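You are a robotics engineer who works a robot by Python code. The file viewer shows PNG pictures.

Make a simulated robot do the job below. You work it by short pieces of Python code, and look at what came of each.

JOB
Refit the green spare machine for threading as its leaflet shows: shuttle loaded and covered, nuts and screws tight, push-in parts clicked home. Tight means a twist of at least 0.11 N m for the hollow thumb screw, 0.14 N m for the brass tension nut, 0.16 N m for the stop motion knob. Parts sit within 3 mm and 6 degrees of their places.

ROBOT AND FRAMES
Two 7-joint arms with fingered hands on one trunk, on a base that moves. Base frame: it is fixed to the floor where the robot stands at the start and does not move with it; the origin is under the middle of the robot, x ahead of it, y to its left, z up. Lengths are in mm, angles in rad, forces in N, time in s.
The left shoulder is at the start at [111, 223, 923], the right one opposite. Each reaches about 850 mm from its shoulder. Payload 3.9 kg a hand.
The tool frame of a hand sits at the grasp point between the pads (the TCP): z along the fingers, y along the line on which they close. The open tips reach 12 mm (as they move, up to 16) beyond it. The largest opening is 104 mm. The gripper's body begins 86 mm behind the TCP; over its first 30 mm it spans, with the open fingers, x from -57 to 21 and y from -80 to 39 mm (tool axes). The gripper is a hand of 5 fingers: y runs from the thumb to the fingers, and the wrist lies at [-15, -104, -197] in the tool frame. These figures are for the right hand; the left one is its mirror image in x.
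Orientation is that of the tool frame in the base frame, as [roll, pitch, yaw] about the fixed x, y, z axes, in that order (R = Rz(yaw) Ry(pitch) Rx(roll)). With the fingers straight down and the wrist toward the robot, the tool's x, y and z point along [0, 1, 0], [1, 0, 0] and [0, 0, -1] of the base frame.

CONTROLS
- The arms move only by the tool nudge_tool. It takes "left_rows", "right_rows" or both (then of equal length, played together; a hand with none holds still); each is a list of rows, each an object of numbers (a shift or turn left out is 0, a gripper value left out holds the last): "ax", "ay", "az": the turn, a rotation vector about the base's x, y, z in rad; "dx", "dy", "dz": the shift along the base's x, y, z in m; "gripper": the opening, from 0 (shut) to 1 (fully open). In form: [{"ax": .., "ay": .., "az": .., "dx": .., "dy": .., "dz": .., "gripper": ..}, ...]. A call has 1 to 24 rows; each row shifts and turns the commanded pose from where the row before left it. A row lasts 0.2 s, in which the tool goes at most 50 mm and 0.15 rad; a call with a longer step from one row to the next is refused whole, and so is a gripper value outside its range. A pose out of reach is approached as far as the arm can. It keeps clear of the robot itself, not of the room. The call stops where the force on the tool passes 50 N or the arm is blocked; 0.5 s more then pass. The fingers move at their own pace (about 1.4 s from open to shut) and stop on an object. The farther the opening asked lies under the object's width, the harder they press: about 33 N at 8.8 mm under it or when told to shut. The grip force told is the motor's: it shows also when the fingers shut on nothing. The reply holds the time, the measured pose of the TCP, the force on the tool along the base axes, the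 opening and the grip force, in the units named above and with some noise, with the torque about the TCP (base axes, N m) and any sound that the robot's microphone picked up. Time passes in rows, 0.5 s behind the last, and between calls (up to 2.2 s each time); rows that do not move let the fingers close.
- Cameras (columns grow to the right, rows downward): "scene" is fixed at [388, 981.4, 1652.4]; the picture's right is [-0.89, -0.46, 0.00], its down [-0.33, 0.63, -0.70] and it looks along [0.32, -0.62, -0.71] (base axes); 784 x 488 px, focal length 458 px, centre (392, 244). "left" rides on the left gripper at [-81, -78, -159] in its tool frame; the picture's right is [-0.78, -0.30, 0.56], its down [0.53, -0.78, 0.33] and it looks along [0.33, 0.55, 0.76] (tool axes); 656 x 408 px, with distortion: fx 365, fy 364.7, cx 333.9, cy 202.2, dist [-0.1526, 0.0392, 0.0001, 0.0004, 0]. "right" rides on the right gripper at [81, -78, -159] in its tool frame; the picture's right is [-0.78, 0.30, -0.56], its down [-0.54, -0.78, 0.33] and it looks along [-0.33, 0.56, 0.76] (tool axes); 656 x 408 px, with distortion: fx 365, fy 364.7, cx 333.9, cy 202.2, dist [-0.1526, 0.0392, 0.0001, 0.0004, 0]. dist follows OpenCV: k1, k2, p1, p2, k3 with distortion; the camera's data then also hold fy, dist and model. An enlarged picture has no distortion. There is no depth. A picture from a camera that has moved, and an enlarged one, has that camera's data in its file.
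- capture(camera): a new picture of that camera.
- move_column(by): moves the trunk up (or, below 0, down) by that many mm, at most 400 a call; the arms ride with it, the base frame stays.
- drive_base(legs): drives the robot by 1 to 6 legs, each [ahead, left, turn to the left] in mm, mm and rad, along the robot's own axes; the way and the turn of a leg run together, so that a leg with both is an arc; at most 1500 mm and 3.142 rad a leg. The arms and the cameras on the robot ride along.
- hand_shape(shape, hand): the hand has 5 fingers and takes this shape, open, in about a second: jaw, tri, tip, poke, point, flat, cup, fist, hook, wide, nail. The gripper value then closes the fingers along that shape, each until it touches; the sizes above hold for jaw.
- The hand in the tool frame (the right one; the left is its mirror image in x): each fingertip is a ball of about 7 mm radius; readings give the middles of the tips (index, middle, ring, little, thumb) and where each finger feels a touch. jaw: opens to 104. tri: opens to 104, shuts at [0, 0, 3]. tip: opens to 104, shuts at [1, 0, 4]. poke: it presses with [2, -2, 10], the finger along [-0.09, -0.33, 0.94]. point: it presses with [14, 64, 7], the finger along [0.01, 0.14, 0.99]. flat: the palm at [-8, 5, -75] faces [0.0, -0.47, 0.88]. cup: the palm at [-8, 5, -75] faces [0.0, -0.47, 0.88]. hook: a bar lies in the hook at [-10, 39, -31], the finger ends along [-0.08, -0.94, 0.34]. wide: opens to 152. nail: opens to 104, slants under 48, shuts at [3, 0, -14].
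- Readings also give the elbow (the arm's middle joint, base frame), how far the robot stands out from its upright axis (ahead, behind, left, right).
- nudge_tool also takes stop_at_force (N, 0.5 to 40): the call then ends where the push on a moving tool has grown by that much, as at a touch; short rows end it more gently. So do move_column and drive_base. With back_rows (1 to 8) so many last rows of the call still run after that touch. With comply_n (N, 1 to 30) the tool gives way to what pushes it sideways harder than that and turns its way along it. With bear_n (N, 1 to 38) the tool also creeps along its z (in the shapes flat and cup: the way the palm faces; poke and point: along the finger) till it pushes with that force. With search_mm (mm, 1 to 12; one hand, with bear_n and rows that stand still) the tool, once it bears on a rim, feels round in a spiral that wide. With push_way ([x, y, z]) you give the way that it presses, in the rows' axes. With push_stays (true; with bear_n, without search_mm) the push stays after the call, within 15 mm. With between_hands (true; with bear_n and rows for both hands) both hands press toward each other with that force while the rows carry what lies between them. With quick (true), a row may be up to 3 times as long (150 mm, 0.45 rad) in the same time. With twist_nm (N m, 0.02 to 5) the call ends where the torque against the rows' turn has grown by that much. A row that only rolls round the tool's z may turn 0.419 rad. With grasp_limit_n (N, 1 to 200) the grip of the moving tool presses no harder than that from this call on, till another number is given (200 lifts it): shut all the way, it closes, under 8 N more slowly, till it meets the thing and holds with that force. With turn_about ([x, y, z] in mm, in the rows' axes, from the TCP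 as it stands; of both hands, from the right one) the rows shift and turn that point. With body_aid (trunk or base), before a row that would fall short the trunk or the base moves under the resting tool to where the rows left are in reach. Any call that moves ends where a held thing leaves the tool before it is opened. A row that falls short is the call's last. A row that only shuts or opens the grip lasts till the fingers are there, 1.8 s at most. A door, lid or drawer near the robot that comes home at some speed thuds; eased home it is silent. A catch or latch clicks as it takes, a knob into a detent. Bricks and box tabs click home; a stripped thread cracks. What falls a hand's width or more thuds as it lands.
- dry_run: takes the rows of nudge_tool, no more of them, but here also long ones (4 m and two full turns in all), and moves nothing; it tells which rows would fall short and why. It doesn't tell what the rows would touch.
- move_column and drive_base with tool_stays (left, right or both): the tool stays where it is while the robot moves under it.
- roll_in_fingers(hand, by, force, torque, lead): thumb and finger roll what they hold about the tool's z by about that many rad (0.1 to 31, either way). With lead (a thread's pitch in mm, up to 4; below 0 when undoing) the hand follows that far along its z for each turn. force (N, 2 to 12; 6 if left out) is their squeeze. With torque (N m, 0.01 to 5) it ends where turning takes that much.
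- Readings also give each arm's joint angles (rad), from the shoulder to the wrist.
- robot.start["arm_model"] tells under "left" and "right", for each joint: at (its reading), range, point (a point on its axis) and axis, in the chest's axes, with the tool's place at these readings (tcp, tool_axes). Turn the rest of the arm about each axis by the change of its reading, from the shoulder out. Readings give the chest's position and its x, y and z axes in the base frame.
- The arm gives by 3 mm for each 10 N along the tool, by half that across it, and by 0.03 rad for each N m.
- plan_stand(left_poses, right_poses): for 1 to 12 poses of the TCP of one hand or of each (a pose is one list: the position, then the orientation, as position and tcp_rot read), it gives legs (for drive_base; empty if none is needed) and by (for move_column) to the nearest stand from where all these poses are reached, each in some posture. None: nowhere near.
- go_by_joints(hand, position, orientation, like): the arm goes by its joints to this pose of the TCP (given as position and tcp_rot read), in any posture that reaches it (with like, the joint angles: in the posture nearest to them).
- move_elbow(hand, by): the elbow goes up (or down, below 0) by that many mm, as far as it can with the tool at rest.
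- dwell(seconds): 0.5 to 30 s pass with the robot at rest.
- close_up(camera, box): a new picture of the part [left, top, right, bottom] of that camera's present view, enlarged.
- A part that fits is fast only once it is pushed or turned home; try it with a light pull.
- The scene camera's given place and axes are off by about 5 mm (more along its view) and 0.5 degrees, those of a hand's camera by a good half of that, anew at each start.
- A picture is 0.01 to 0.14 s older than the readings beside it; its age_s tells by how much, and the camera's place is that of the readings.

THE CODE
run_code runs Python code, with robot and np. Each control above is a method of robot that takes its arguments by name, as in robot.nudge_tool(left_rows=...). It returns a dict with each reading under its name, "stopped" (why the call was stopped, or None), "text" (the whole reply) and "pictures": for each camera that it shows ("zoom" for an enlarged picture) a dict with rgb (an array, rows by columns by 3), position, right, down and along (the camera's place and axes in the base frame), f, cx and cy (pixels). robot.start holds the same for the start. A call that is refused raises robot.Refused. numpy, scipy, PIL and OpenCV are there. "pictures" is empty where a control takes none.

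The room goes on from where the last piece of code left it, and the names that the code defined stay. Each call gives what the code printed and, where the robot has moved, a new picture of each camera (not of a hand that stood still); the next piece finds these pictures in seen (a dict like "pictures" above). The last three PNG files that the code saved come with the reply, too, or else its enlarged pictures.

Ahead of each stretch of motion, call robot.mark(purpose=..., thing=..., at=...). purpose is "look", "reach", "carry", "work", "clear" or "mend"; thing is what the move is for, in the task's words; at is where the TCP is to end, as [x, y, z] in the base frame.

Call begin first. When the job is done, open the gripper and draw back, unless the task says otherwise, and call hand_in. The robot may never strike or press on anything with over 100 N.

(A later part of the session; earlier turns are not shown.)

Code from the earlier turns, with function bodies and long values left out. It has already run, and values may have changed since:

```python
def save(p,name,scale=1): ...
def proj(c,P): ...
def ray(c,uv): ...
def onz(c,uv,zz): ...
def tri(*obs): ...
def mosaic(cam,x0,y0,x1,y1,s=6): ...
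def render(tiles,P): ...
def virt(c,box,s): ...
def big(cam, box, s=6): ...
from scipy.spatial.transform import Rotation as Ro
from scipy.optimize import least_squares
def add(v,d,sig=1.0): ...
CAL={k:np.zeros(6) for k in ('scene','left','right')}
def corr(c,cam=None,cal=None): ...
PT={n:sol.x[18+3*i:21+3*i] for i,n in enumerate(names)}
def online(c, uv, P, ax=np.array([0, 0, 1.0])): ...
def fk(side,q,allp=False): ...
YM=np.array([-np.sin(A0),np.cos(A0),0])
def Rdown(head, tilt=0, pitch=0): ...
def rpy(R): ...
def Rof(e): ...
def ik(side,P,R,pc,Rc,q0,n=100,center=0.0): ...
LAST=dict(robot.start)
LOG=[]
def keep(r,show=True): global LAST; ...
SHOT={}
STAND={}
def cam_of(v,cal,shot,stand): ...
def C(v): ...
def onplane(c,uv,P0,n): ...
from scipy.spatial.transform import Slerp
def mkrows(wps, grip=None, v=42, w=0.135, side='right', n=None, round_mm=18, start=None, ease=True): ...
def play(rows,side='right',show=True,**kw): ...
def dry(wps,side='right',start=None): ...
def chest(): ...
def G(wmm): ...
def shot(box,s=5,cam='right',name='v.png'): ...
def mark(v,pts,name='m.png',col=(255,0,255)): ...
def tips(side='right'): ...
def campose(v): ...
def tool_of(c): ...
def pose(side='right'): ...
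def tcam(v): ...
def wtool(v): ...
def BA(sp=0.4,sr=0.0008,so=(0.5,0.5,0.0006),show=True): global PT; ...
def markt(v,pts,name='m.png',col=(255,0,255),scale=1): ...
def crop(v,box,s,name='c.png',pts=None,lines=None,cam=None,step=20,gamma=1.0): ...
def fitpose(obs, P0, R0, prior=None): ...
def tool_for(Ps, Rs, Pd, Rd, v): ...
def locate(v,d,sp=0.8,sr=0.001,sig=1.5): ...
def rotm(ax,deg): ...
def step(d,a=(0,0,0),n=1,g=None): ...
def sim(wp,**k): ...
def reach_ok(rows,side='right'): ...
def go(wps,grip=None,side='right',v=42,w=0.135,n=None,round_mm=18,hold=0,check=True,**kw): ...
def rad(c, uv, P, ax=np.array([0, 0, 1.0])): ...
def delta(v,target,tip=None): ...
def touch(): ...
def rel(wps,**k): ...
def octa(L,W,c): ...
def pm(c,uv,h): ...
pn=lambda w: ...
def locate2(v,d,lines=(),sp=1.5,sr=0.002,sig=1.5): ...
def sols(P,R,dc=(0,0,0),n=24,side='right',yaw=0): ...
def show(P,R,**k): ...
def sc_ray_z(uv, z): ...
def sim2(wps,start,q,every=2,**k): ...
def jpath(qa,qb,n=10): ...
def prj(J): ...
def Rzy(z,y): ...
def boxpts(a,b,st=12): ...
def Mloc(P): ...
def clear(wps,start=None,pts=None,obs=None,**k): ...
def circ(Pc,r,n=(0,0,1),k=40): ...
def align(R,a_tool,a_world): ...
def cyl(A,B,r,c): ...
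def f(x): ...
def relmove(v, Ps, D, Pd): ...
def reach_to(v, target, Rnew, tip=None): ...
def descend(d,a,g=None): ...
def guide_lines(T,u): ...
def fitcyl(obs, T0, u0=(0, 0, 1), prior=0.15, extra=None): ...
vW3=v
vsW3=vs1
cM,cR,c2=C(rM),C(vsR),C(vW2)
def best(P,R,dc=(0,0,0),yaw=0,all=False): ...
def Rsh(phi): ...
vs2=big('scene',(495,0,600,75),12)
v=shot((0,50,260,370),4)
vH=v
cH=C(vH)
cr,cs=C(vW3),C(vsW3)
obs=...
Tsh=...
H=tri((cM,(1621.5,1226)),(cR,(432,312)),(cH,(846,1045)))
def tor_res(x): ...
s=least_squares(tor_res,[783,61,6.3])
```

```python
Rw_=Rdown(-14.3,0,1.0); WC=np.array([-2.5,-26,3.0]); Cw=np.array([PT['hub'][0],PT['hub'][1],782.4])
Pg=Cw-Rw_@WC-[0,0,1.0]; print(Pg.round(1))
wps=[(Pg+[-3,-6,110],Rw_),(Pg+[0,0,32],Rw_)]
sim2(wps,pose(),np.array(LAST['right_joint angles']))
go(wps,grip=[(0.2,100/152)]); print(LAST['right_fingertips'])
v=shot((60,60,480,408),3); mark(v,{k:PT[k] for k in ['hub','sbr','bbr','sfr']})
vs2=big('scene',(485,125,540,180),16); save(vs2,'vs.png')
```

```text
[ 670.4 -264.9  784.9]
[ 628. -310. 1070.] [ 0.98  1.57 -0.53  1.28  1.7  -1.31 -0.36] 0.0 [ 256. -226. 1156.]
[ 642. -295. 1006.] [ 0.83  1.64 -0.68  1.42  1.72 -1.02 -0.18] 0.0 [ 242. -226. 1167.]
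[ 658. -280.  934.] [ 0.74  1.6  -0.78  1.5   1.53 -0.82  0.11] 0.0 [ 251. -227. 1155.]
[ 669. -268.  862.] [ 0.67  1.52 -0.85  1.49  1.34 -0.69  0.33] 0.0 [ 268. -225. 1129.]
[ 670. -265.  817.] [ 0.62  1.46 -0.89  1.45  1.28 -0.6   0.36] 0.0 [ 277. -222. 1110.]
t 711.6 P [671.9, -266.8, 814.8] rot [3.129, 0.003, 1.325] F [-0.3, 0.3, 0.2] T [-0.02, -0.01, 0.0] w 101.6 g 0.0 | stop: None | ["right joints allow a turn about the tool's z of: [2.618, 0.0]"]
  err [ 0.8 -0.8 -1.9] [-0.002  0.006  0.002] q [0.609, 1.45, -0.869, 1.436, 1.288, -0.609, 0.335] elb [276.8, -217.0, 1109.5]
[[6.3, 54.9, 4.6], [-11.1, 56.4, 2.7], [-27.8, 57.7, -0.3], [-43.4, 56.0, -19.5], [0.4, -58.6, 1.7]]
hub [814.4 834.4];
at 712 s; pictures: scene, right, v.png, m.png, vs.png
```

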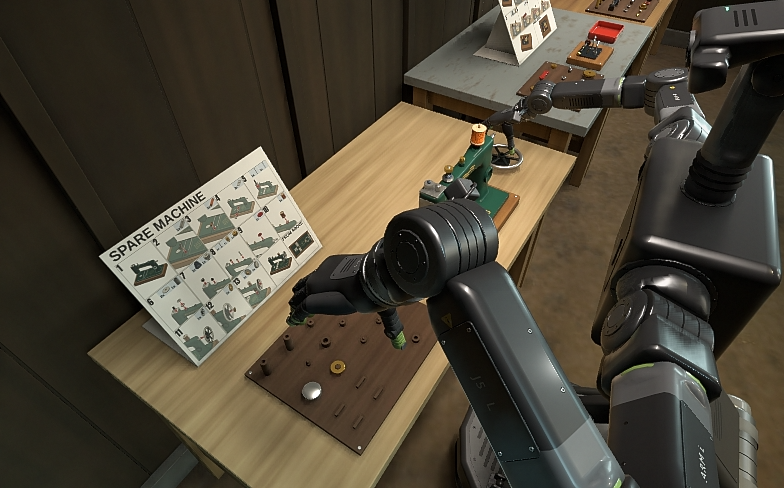

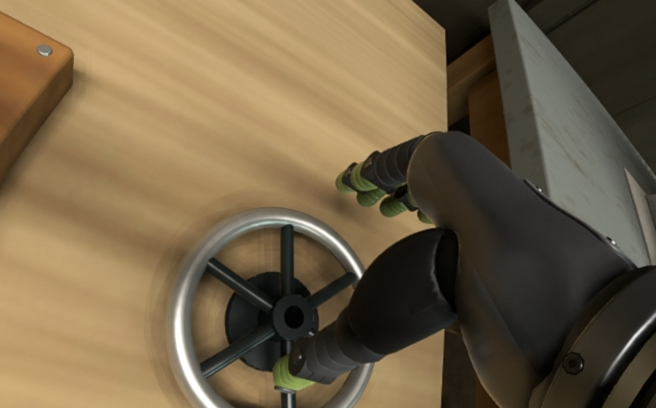

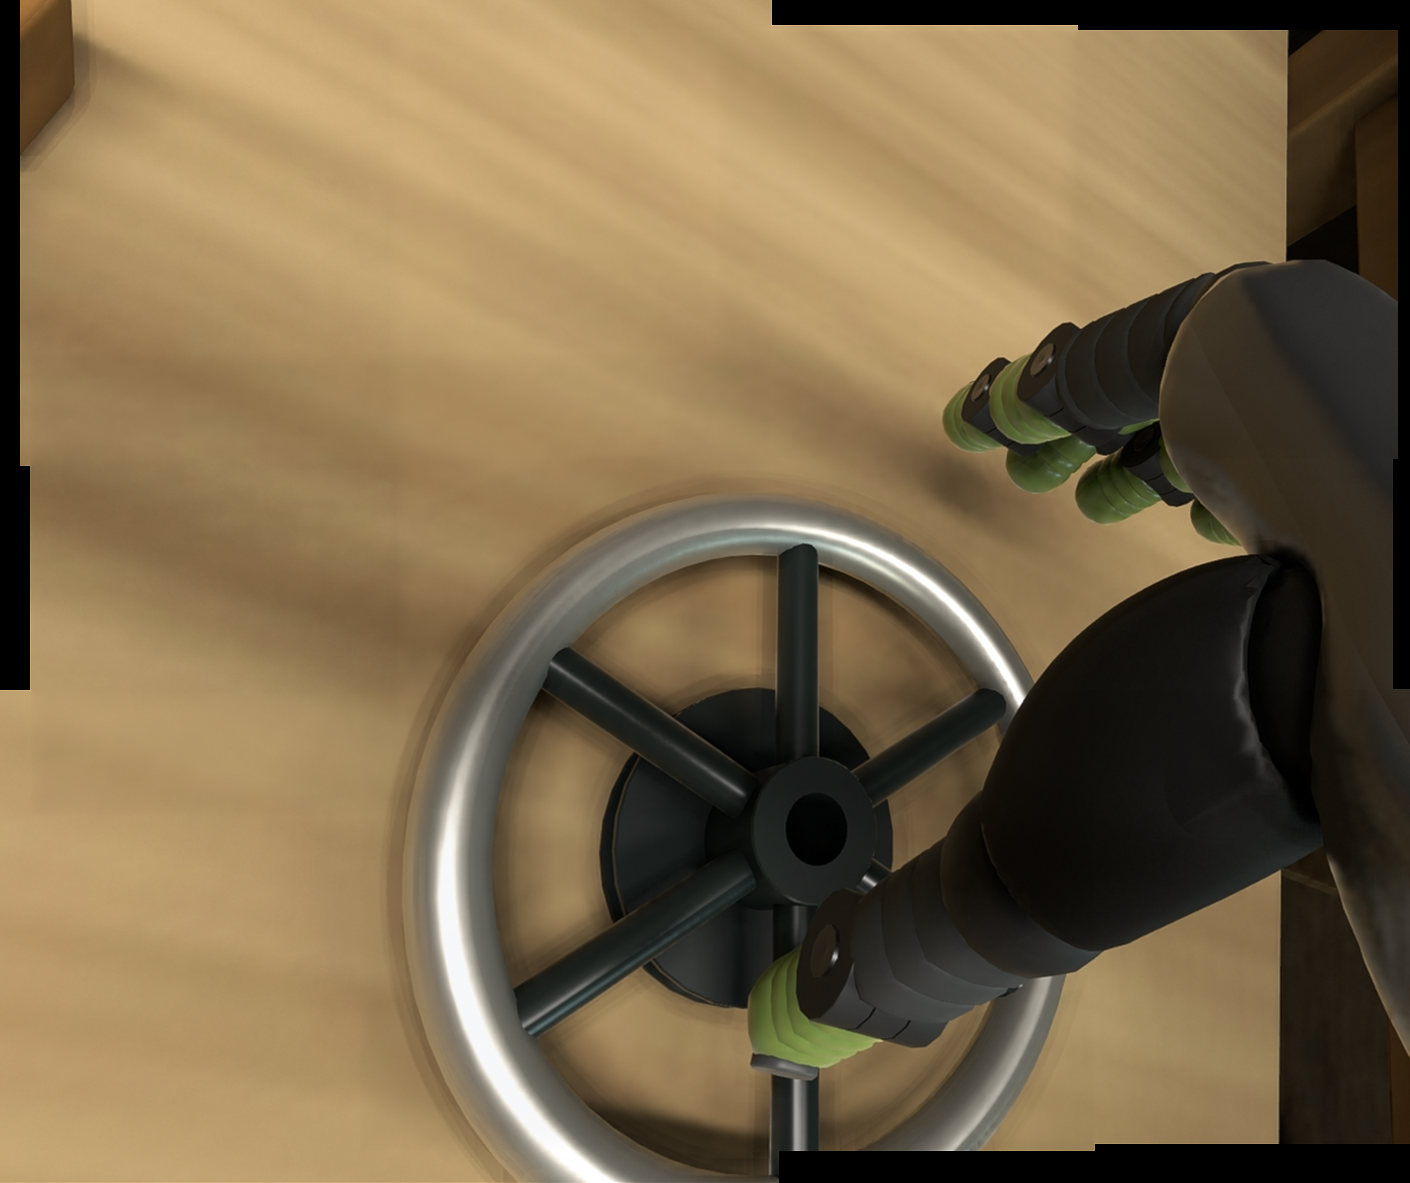

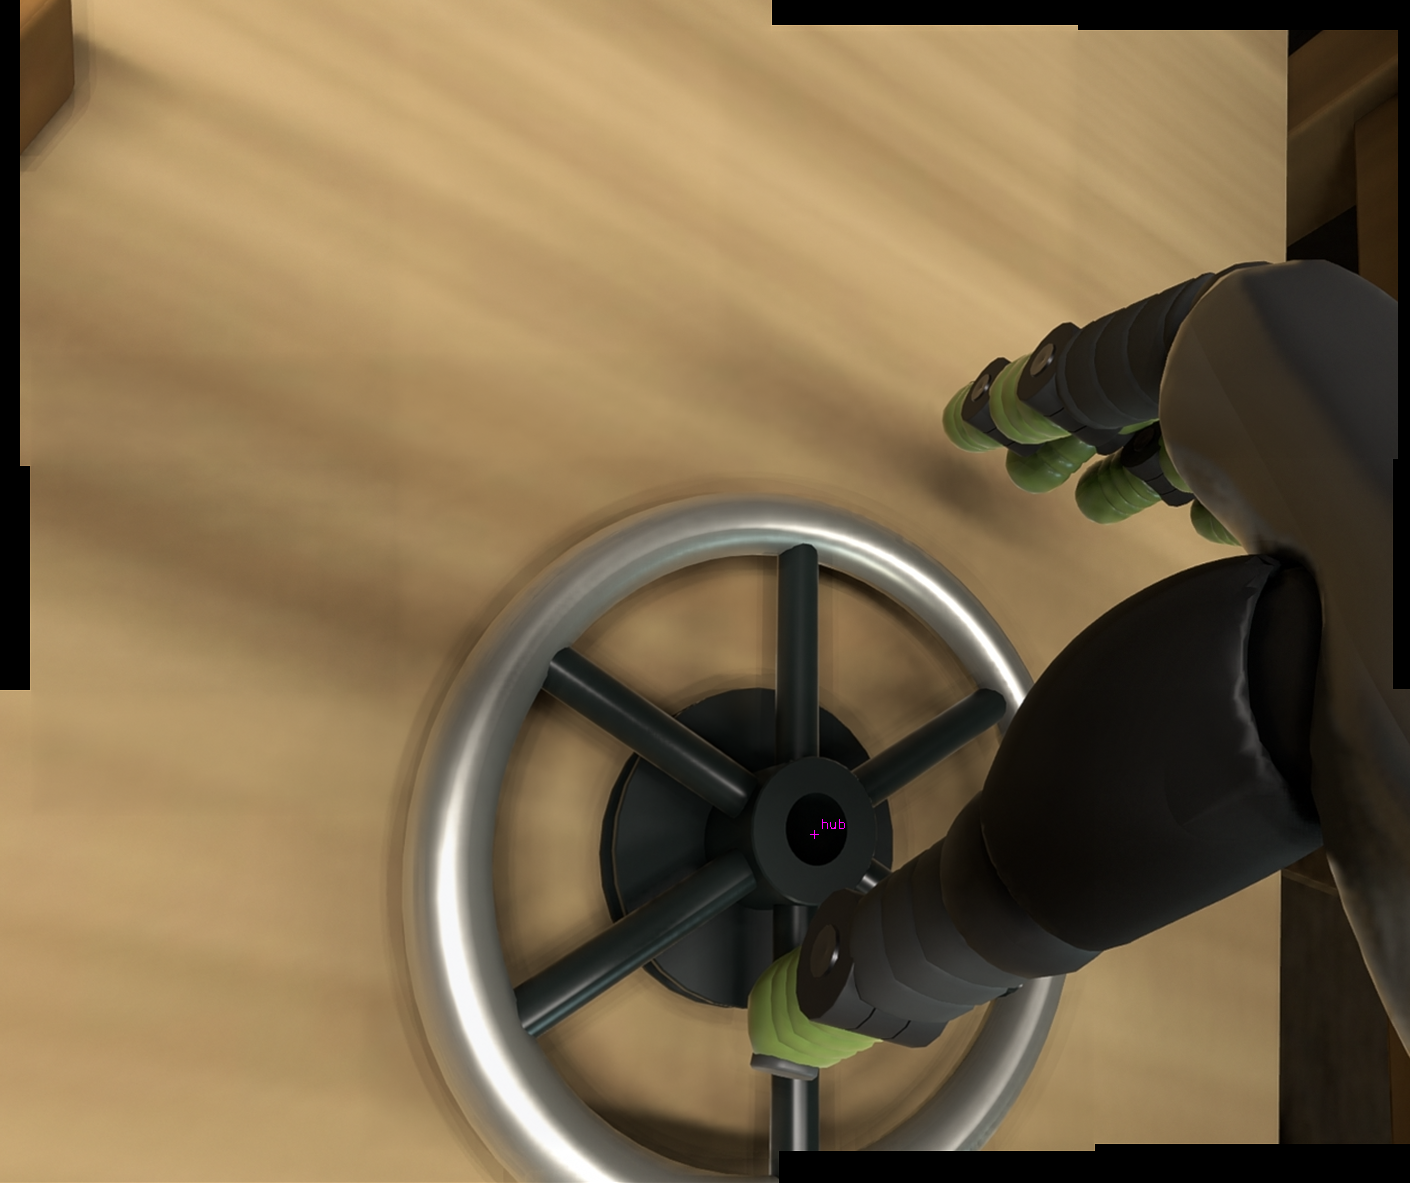

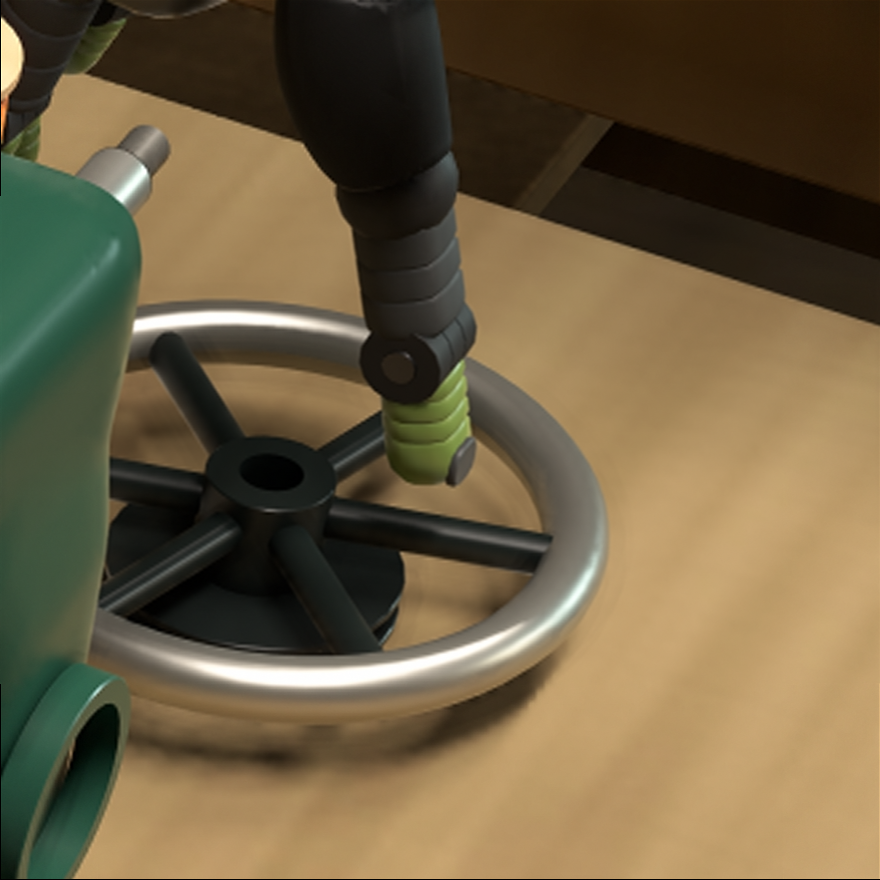

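```python
th=np.linspace(0,2*np.pi,1441)
def tor_d(c,uv,Cc,n,R=60.75):
    a=np.cross(n,[0.3,0.2,0.9]); a/=np.linalg.norm(a); b=np.cross(n,a); cl=Cc+R*(np.outer(np.cos(th),a)+np.outer(np.sin(th),b)); d=ray(c,uv); d=d/np.linalg.norm(d)
    return np.linalg.norm(np.cross(cl-c['position'],d),axis=1).min()
rim=[(403,900),(494,900),(760,493),(760,555),(500,615),(960,565),(480,1140),(1064,1010)]
def f(x):
    c=cam_of(v,CAL,x,None)
    return np.r_[(proj(c,PT['hub'])-[816.5,829])/1.0,[(tor_d(c,uv,Cw,np.array([0,0,1.]))-6.3)/0.4 for uv in rim],x/np.array([2]*3+[0.003]*3)]
s=least_squares(f,np.zeros(6),x_scale=[1,1,1,.002,.002,.002],loss='soft_l1'); SHOT[v['shot']]=s.x; print(s.x.round(3),s.fun.round(1))
d,a=reach_to(v,Cw-[0,0,1.2],Rw_,WC); print(d.round(1),a.round(3))
Pw,Rw=wtool(v); tips=np.array(LAST['right_fingertips']); W=(Rw@tips.T).T+Pw+d-Cw
print([(round(float(np.hypot(*w[:2])),1),round(float(np.degrees(np.arctan2(w[1],w[0]))),1),round(float(w[2]),1)) for w in W])
```

```text
[-0.303  1.004  0.424 -0.    -0.001  0.001] [ 1.2  0.6 -0.2  0.2 -0.9  0.7 -0.2  5.   0.4  2.  -0.2  0.5  0.2 -0.  -0.5  0.2]
[ -0.    0.9 -29.3] [ 0.    -0.006 -0.002]
[(81.4, -8.0, -1.7), (82.8, -20.2, 0.2), (87.4, -31.0, 3.3), (91.4, -40.8, 22.5), (32.8, 160.9, -0.1)]
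at 712 s; pictures: none, as the robot has not moved
```

```python
r=play(descend(d,a),stop_at_force=4)
if not r['stopped']:
    play([{'gripper':0}]+[{}]*2,grasp_limit_n=14)
print(LAST['right_fingertips'],LOG[-1].get('right_touch'))
v=shot((120,120,480,408),3); vs2=big('scene',(485,125,540,180),16); save(vs2,'vs.png')
```

```text
t 713.3 P [671.8, -264.5, 785.6] rot [3.12, -0.001, 1.323] F [-0.7, 0.1, -0.5] T [0.01, 0.0, -0.01] w 101.6 g 0.1 | stop: None | ["right joints allow a turn about the tool's z of: [2.443, 0.0]"]
t 715.3 P [671.7, -263.3, 786.5] rot [3.119, -0.002, 1.318] F [0.2, -1.3, 1.6] T [-0.01, 0.03, 0.01] w 81.2 g 14.3 | stop: None | ["right joints allow a turn about the tool's z of: [2.443, 0.0]"]
[[5.6, 44.6, 4.4], [-11.2, 44.4, 4.0], [-27.7, 40.6, -0.2], [-42.6, 43.4, -12.9], [-1.3, -46.1, 3.4]] [[5.1, 39.4, 5.5], [-11.3, 40.2, 4.3], [-25.3, 35.7, 3.6], None, [-0.8, -43.0, 3.9]]
at 715 s; pictures: scene, right, v.png, vs.png
```

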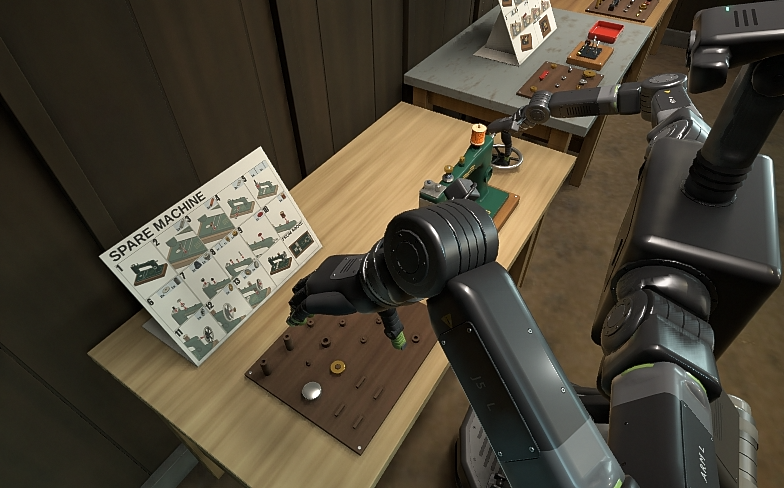

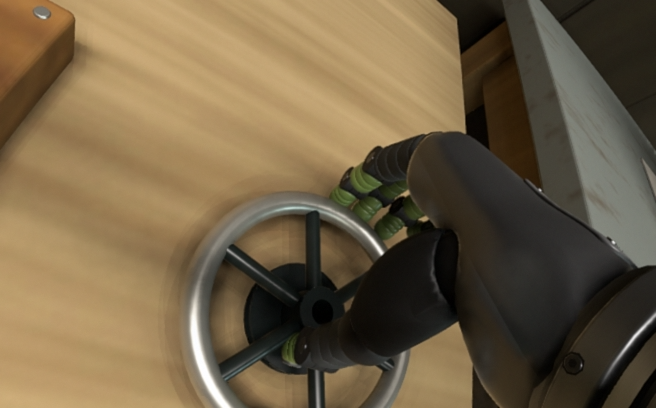

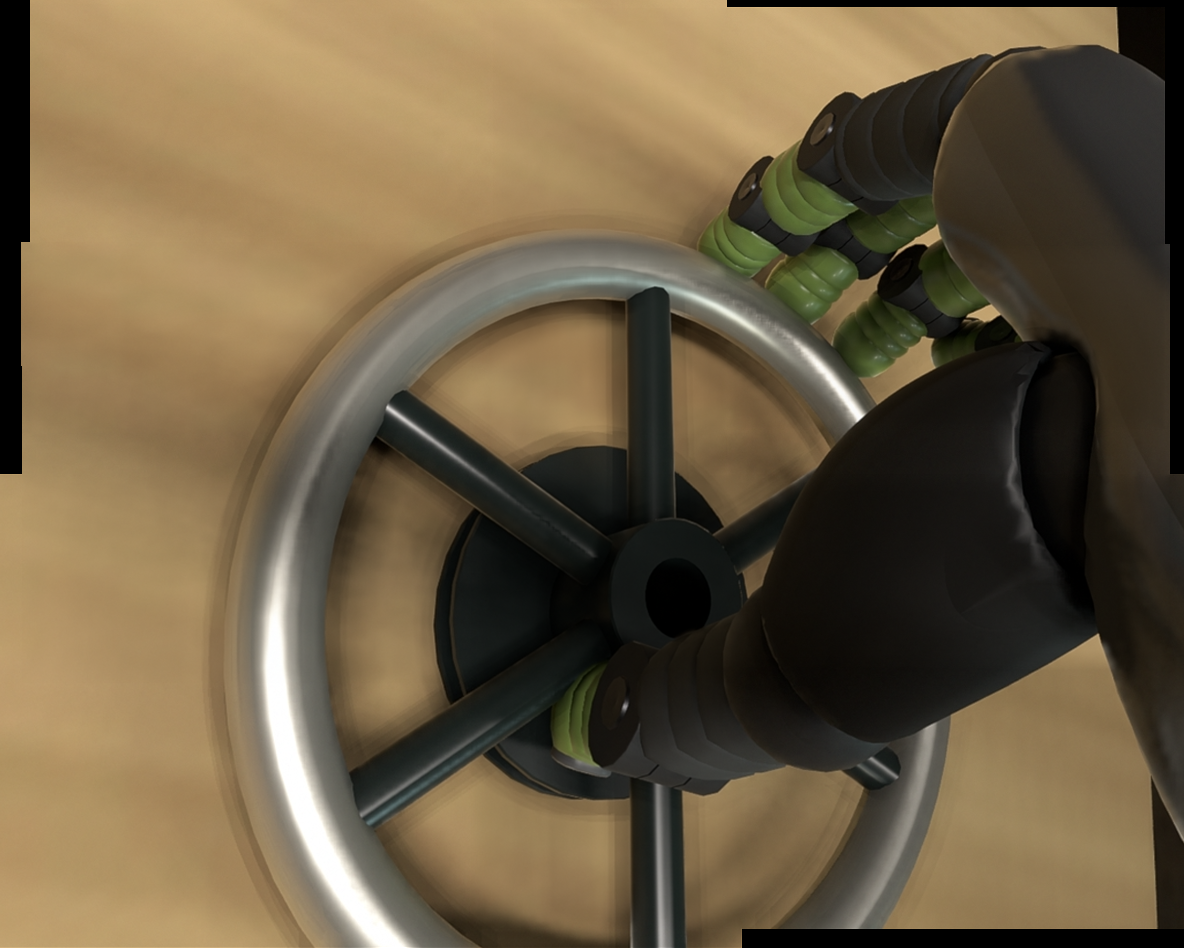

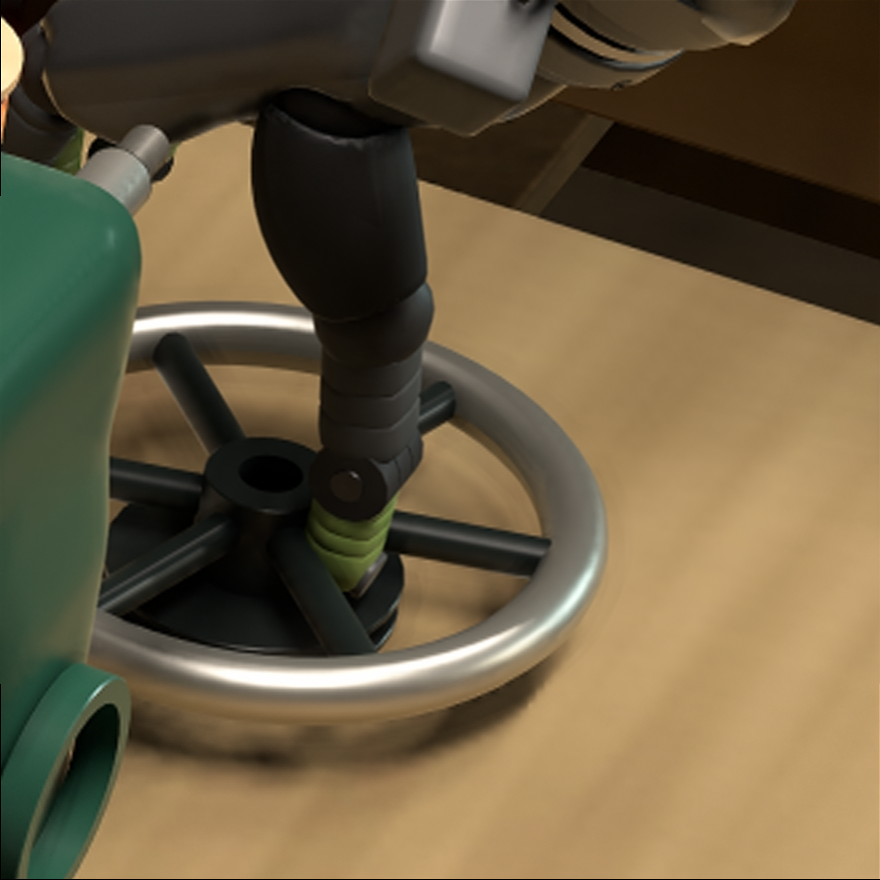

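```python
robot.mark(purpose='carry',thing='handwheel',at=[670,-80,958])
play(step([0,0,5])+step([0,0,20],n=2)+[{}]*2); print(LAST.get('right_mean force'),LAST['right_fingertips'],LOG[-1].get('right_touch'))
v=shot((120,120,480,408),3); vs2=big('scene',(485,120,540,175),16); save(vs2,'vs.png')
P,R=pose(); phi=15
Rs=Rsh(phi)@rotm([1,0,0],-np.radians(1.0)); Pt=Tsh-(22.4+14)*YM-Rs@WC; print(Pt.round(1))
Rmid=Slerp([0,1],Ro.from_matrix([R,Rs]))
wps=[(P+[0,8,45],Rmid(0.12).as_matrix()),((668,-205,935),Rmid(0.7).as_matrix()),(Pt-28*YM,Rs),(Pt,Rs)]
sim2(wps,(P,R),np.array(LAST['right_joint angles'])); dry(wps+[(Pt+60*YM,Rs)])
```

```text
t 716.5 P [673.1, -264.4, 809.7] rot [3.12, -0.004, 1.316] F [0.1, 0.1, -0.8] T [0.0, -0.01, 0.0] w 29.3 g 14.5 | stop: stopped in row 5 (right hand): the held thing left the tool; the commanded pose is now the measured one | ["right joints allow a turn about the tool's z of: [2.618, 0.0]", 'stopped in row 5 (right hand): the held thing left the tool; the commanded pose is now the measured one']
[-0.43, -0.25, -0.01] [[6.2, 16.7, 1.6], [-10.8, 19.9, 3.5], [-27.9, 33.4, -0.5], [-42.3, 23.0, -11.9], [0.7, -8.5, -1.4]] None
[ 662.6 -139.7  956.4]
[ 671. -261.  823.] [ 0.6   1.46 -0.85  1.44  1.38 -0.61  0.3 ] 0.0 [ 275. -222. 1112.]
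[ 670. -250.  864.] [ 0.63  1.49 -0.8   1.35  1.82 -0.72  0.05] 0.0 [ 272. -224. 1122.]
[ 669. -235.  888.] [ 0.63  1.46 -0.75  1.22  2.15 -0.87 -0.09] 0.0 [ 277. -223. 1116.]
[ 669. -220.  911.] [ 0.63  1.42 -0.71  1.09  2.38 -1.03 -0.14] 0.0 [ 284. -220. 1104.]
[ 668. -205.  934.] [ 0.61  1.37 -0.67  0.99  2.58 -1.17 -0.12] 0.0 [ 291. -217. 1091.]
[ 663. -184.  947.] [ 0.51  1.34 -0.64  0.97  2.81 -1.23 -0.1 ] 0.0 [ 291. -214. 1077.]
[ 661. -154.  956.] [ 0.25  1.26 -0.32  1.07  2.84 -1.22  0.  ] 0.0 [ 277. -208. 1047.]
every row is in reach
right fingertips at the last pose, as now bent (base frame): [[680.0, -78.0, 959.0], [675.0, -77.0, 942.0], [683.0, -82.0, 923.0], [666.0, -93.0, 911.0], [660.0, -77.0, 958.0]]
at 717 s; pictures: scene, right, v.png, vs.png
```

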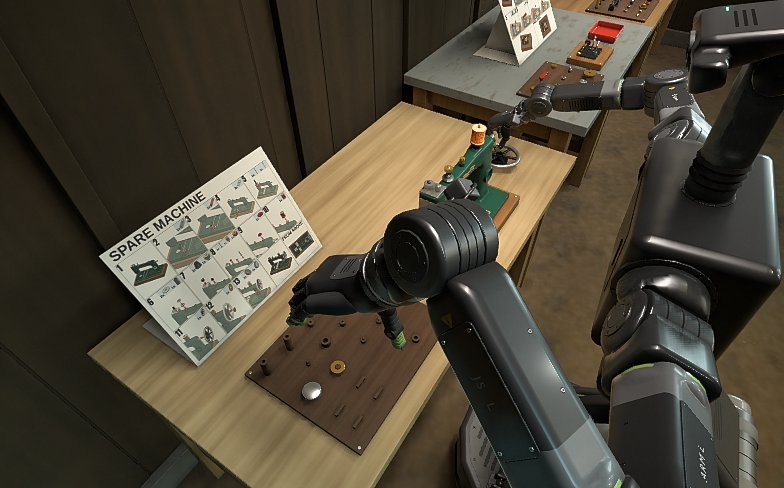

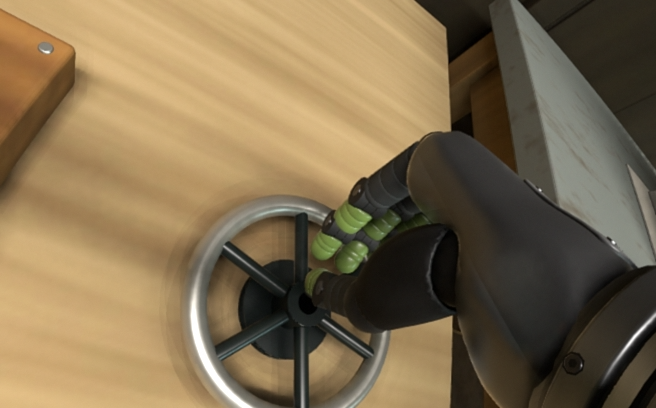

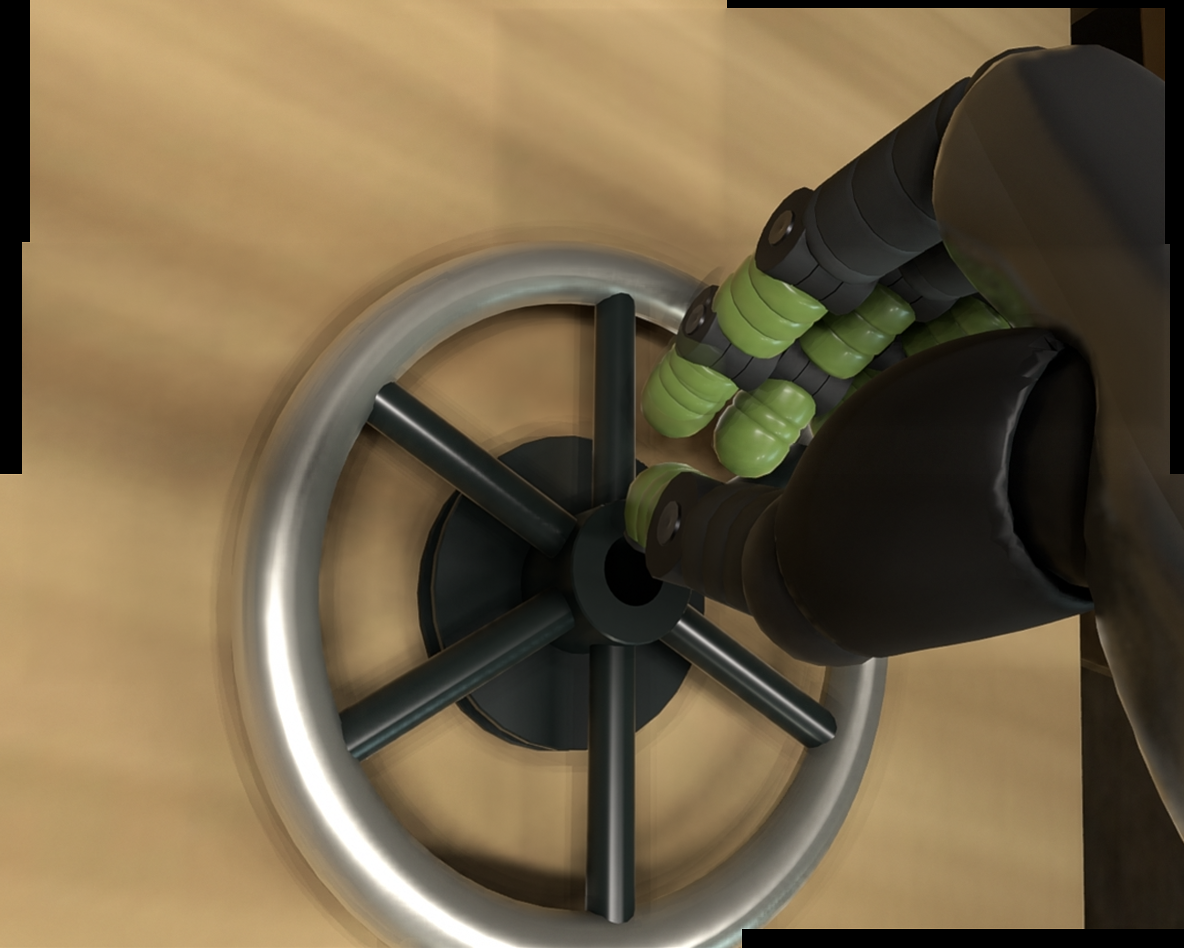

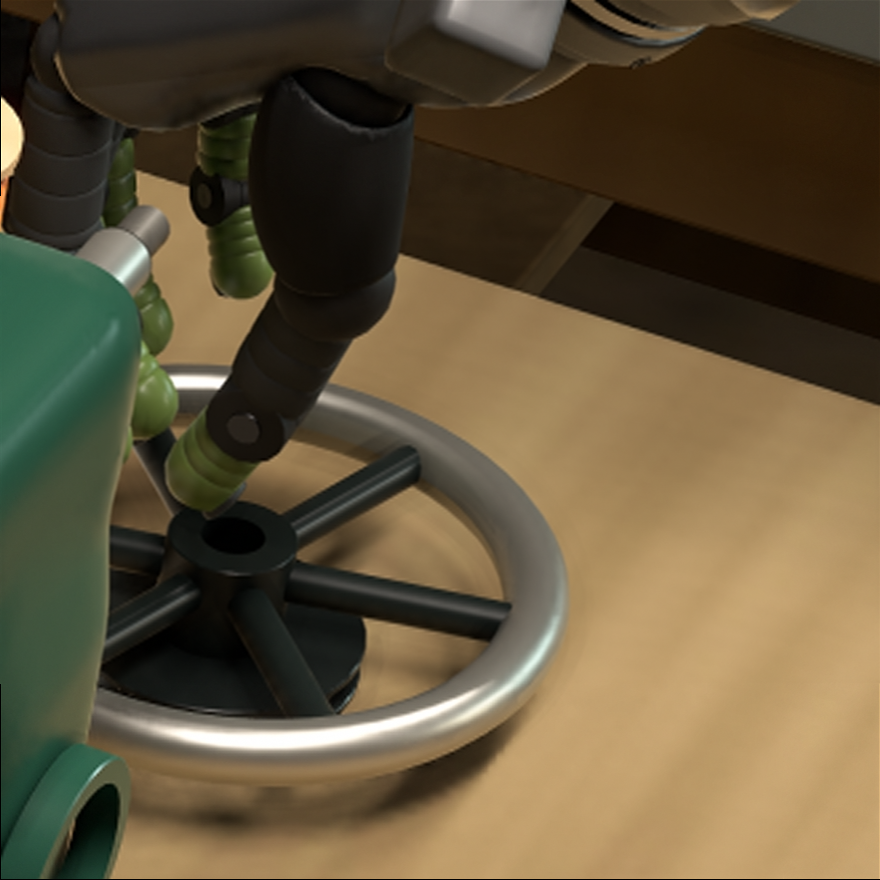

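```python
Hn=onz(C(vs2),(233,535),789.9); print(Hn.round(1),(Hn-PT['hub']).round(1))
rim=[(232,660),(318,660),(560,243),(560,304),(300,400),(887,680),(330,905),(820,905)]
def f(x):
    c=cam_of(v,CAL,x[:6],None); Hc=np.array([x[6],x[7],789.9])
    return np.r_[(proj(c,Hc)-[634,570])/2.0,(proj(C(vs2),Hc)-[233,535])/1.5,[(tor_d(c,uv,Hc-[0,0,7.5],np.array([0,0,1.]))-6.3)/0.4 for uv in rim],x[:6]/np.array([2]*3+[0.003]*3)]
s=least_squares(f,np.r_[np.zeros(6),Hn[:2]],x_scale=[1,1,1,.002,.002,.002,1,1],loss='soft_l1'); SHOT[v['shot']]=s.x[:6]; print(s.x.round(3),s.fun.round(1))
Hn=np.array([s.x[6],s.x[7],789.9])
sp=[float(np.degrees(np.arctan2(*(onz(C(v),uv,782.4)-Hn)[1::-1]))) for uv in [(615,320),(395,412),(365,725),(610,890),(810,720)]]; print(np.round(sp,1))
```

```text
[ 653.3 -263.   789.9] [ 8.7 -2.1  0. ]
[  -0.903   -0.166    2.096    0.      -0.       0.     653.316 -262.967] [ 0.1  2.3  0.1  0.  -0.6 -1.1 -0.1 -0.6 -3.6 -1.   0.9  8.2 -0.5 -0.1  1.   0.1 -0.   0.1]
[   7.6   66.7  126.2 -172.9 -111.2]
at 717 s; pictures: none, as the robot has not moved
```

```python
robot.mark(purpose='mend',thing='handwheel',at=[679,-268,780])
Cw=Hn-[0,0,7.5]; Rw_=Rdown(-16.3,0,-1.7); WC=np.array([-2.5,-26,-1.3])
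d,a=reach_to(v,Cw,Rw_,WC); print(d.round(1),a.round(3))
play(step([d[0],d[1],1],a,n=2,g=100/152)+[{}]*3)
v=shot((120,120,480,408),3); vs2=big('scene',(485,125,540,180),16); save(vs2,'vs.png'); print(LAST['right_fingertips'])
```

```text
[  7.3  -4.  -27.4] [ 0.009  0.052 -0.03 ]
t 718.7 P [677.8, -267.9, 809.1] rot [-3.112, 0.0, 1.285] F [0.7, -0.4, -0.4] T [0.0, 0.02, 0.05] w 98.0 g 0.0 | stop: None | ["right joints allow a turn about the tool's z of: [2.269, -1.222]"]
[[6.1, 55.6, 4.6], [-11.1, 56.2, 3.8], [-28.0, 56.4, -0.2], [-42.8, 54.4, -17.9], [-0.4, -57.0, 3.2]]
at 719 s; pictures: scene, right, v.png, vs.png
```

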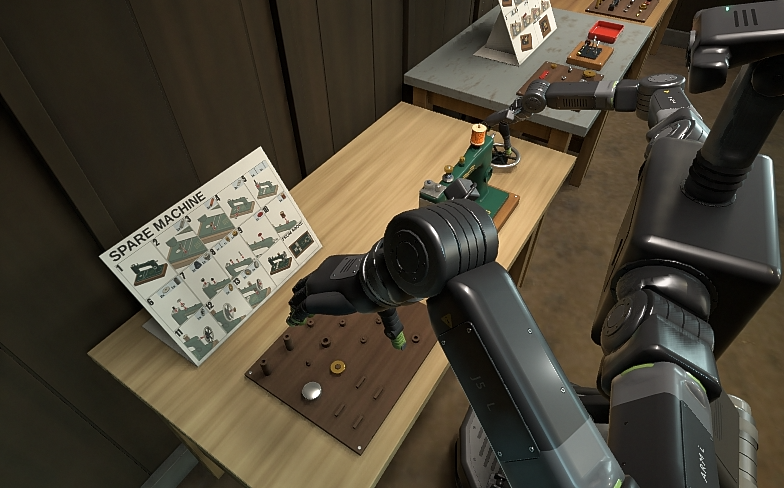

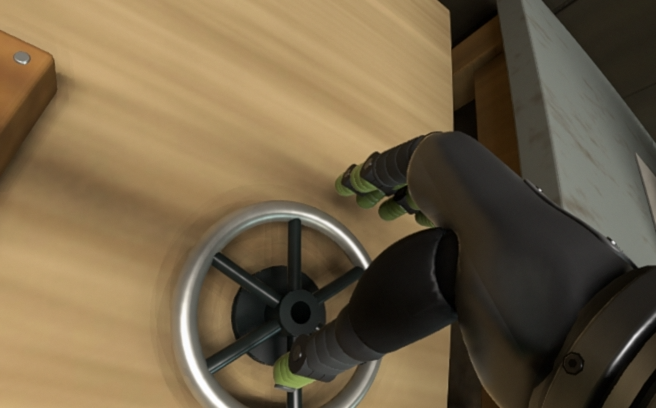

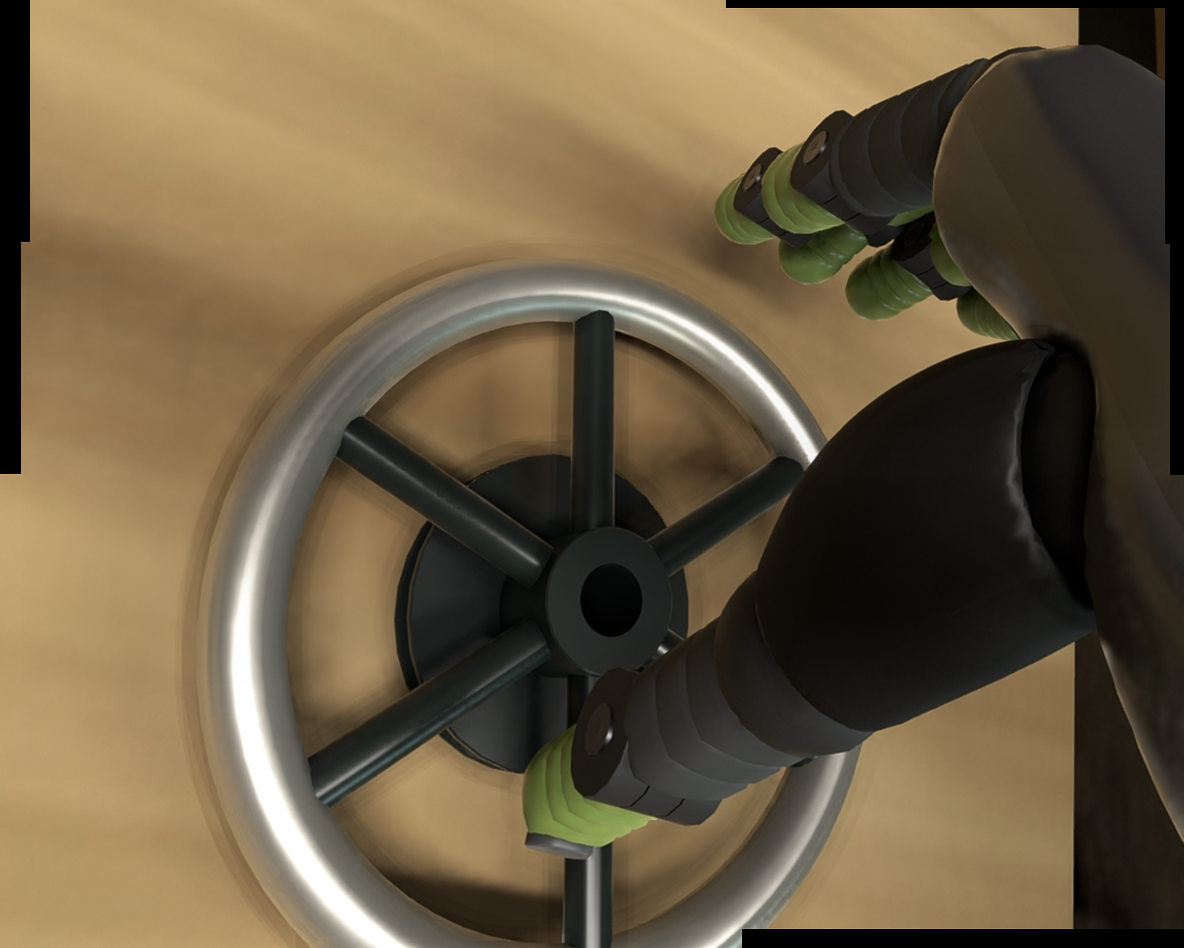

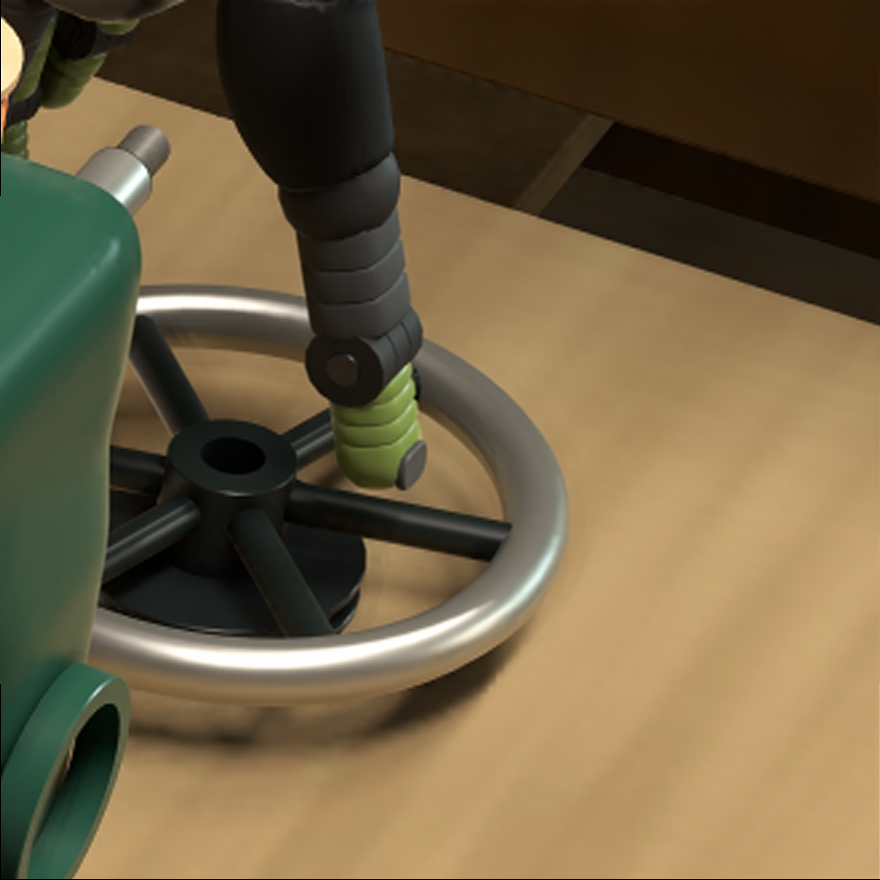

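```python
rim=[(198,680),(286,680),(560,259),(560,322),(780,385),(290,905)]
def f(x):
    c=cam_of(v,CAL,x,None)
    return np.r_[(proj(c,Hn)-[611,600])/1.0,[(tor_d(c,uv,Cw,np.array([0,0,1.]))-6.3)/0.4 for uv in rim],x/np.array([2]*3+[0.003]*3)]
s=least_squares(f,np.zeros(6),x_scale=[1,1,1,.002,.002,.002],loss='soft_l1'); SHOT[v['shot']]=s.x; print(s.x.round(3),s.fun.round(1))
Pw,Rw=wtool(v); print('thumb ball in scene',proj(C(vs2),Pw+Rw@np.array(LAST['right_fingertips'][4])).round(1))
d,a=reach_to(v,Cw,Rw_,WC); print(d.round(1),a.round(3))
r=play(descend(d,a),stop_at_force=4)
if not r['stopped']:
    play([{'gripper':0}]+[{}]*2,grasp_limit_n=18)
print(LAST['right_fingertips'],LOG[-1].get('right_touch'))
v=shot((120,120,480,408),3); vs2=big('scene',(485,125,540,180),16); save(vs2,'vs.png')
```

```text
[ 0.413  0.625 -0.04   0.     0.001 -0.   ] [-0.8 -0.1  0.7 -1.5  0.4 -0.1 -4.5 -2.6  0.2  0.3 -0.   0.   0.2 -0. ]
thumb ball in scene [383.2 446.4]
[  1.9  -0.9 -30.3] [-0.003 -0.     0.002]
t 720.6 P [680.5, -268.1, 779.8] rot [-3.112, 0.0, 1.285] F [-0.2, -0.4, 0.2] T [0.03, -0.05, -0.01] w 102.5 g 0.1 | stop: None | ["right joints allow a turn about the tool's z of: [2.269, -1.047]"]
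t 722.7 P [680.9, -269.6, 779.4] rot [-3.112, 0.002, 1.285] F [0.0, -0.2, -0.6] T [0.05, 0.13, 0.01] w 75.7 g 18.5 | stop: None | ["right joints allow a turn about the tool's z of: [2.269, -1.047]"]
[[6.1, 41.0, 4.3], [-10.7, 39.8, 4.1], [-27.7, 38.5, -0.2], [-42.9, 38.2, -12.1], [0.0, -47.0, 3.9]] [[6.1, 37.8, -1.7], [-11.1, 36.0, -0.1], [-24.5, 35.2, -1.8], None, [0.3, -44.1, -2.7]]
at 723 s; pictures: scene, right, v.png, vs.png
```

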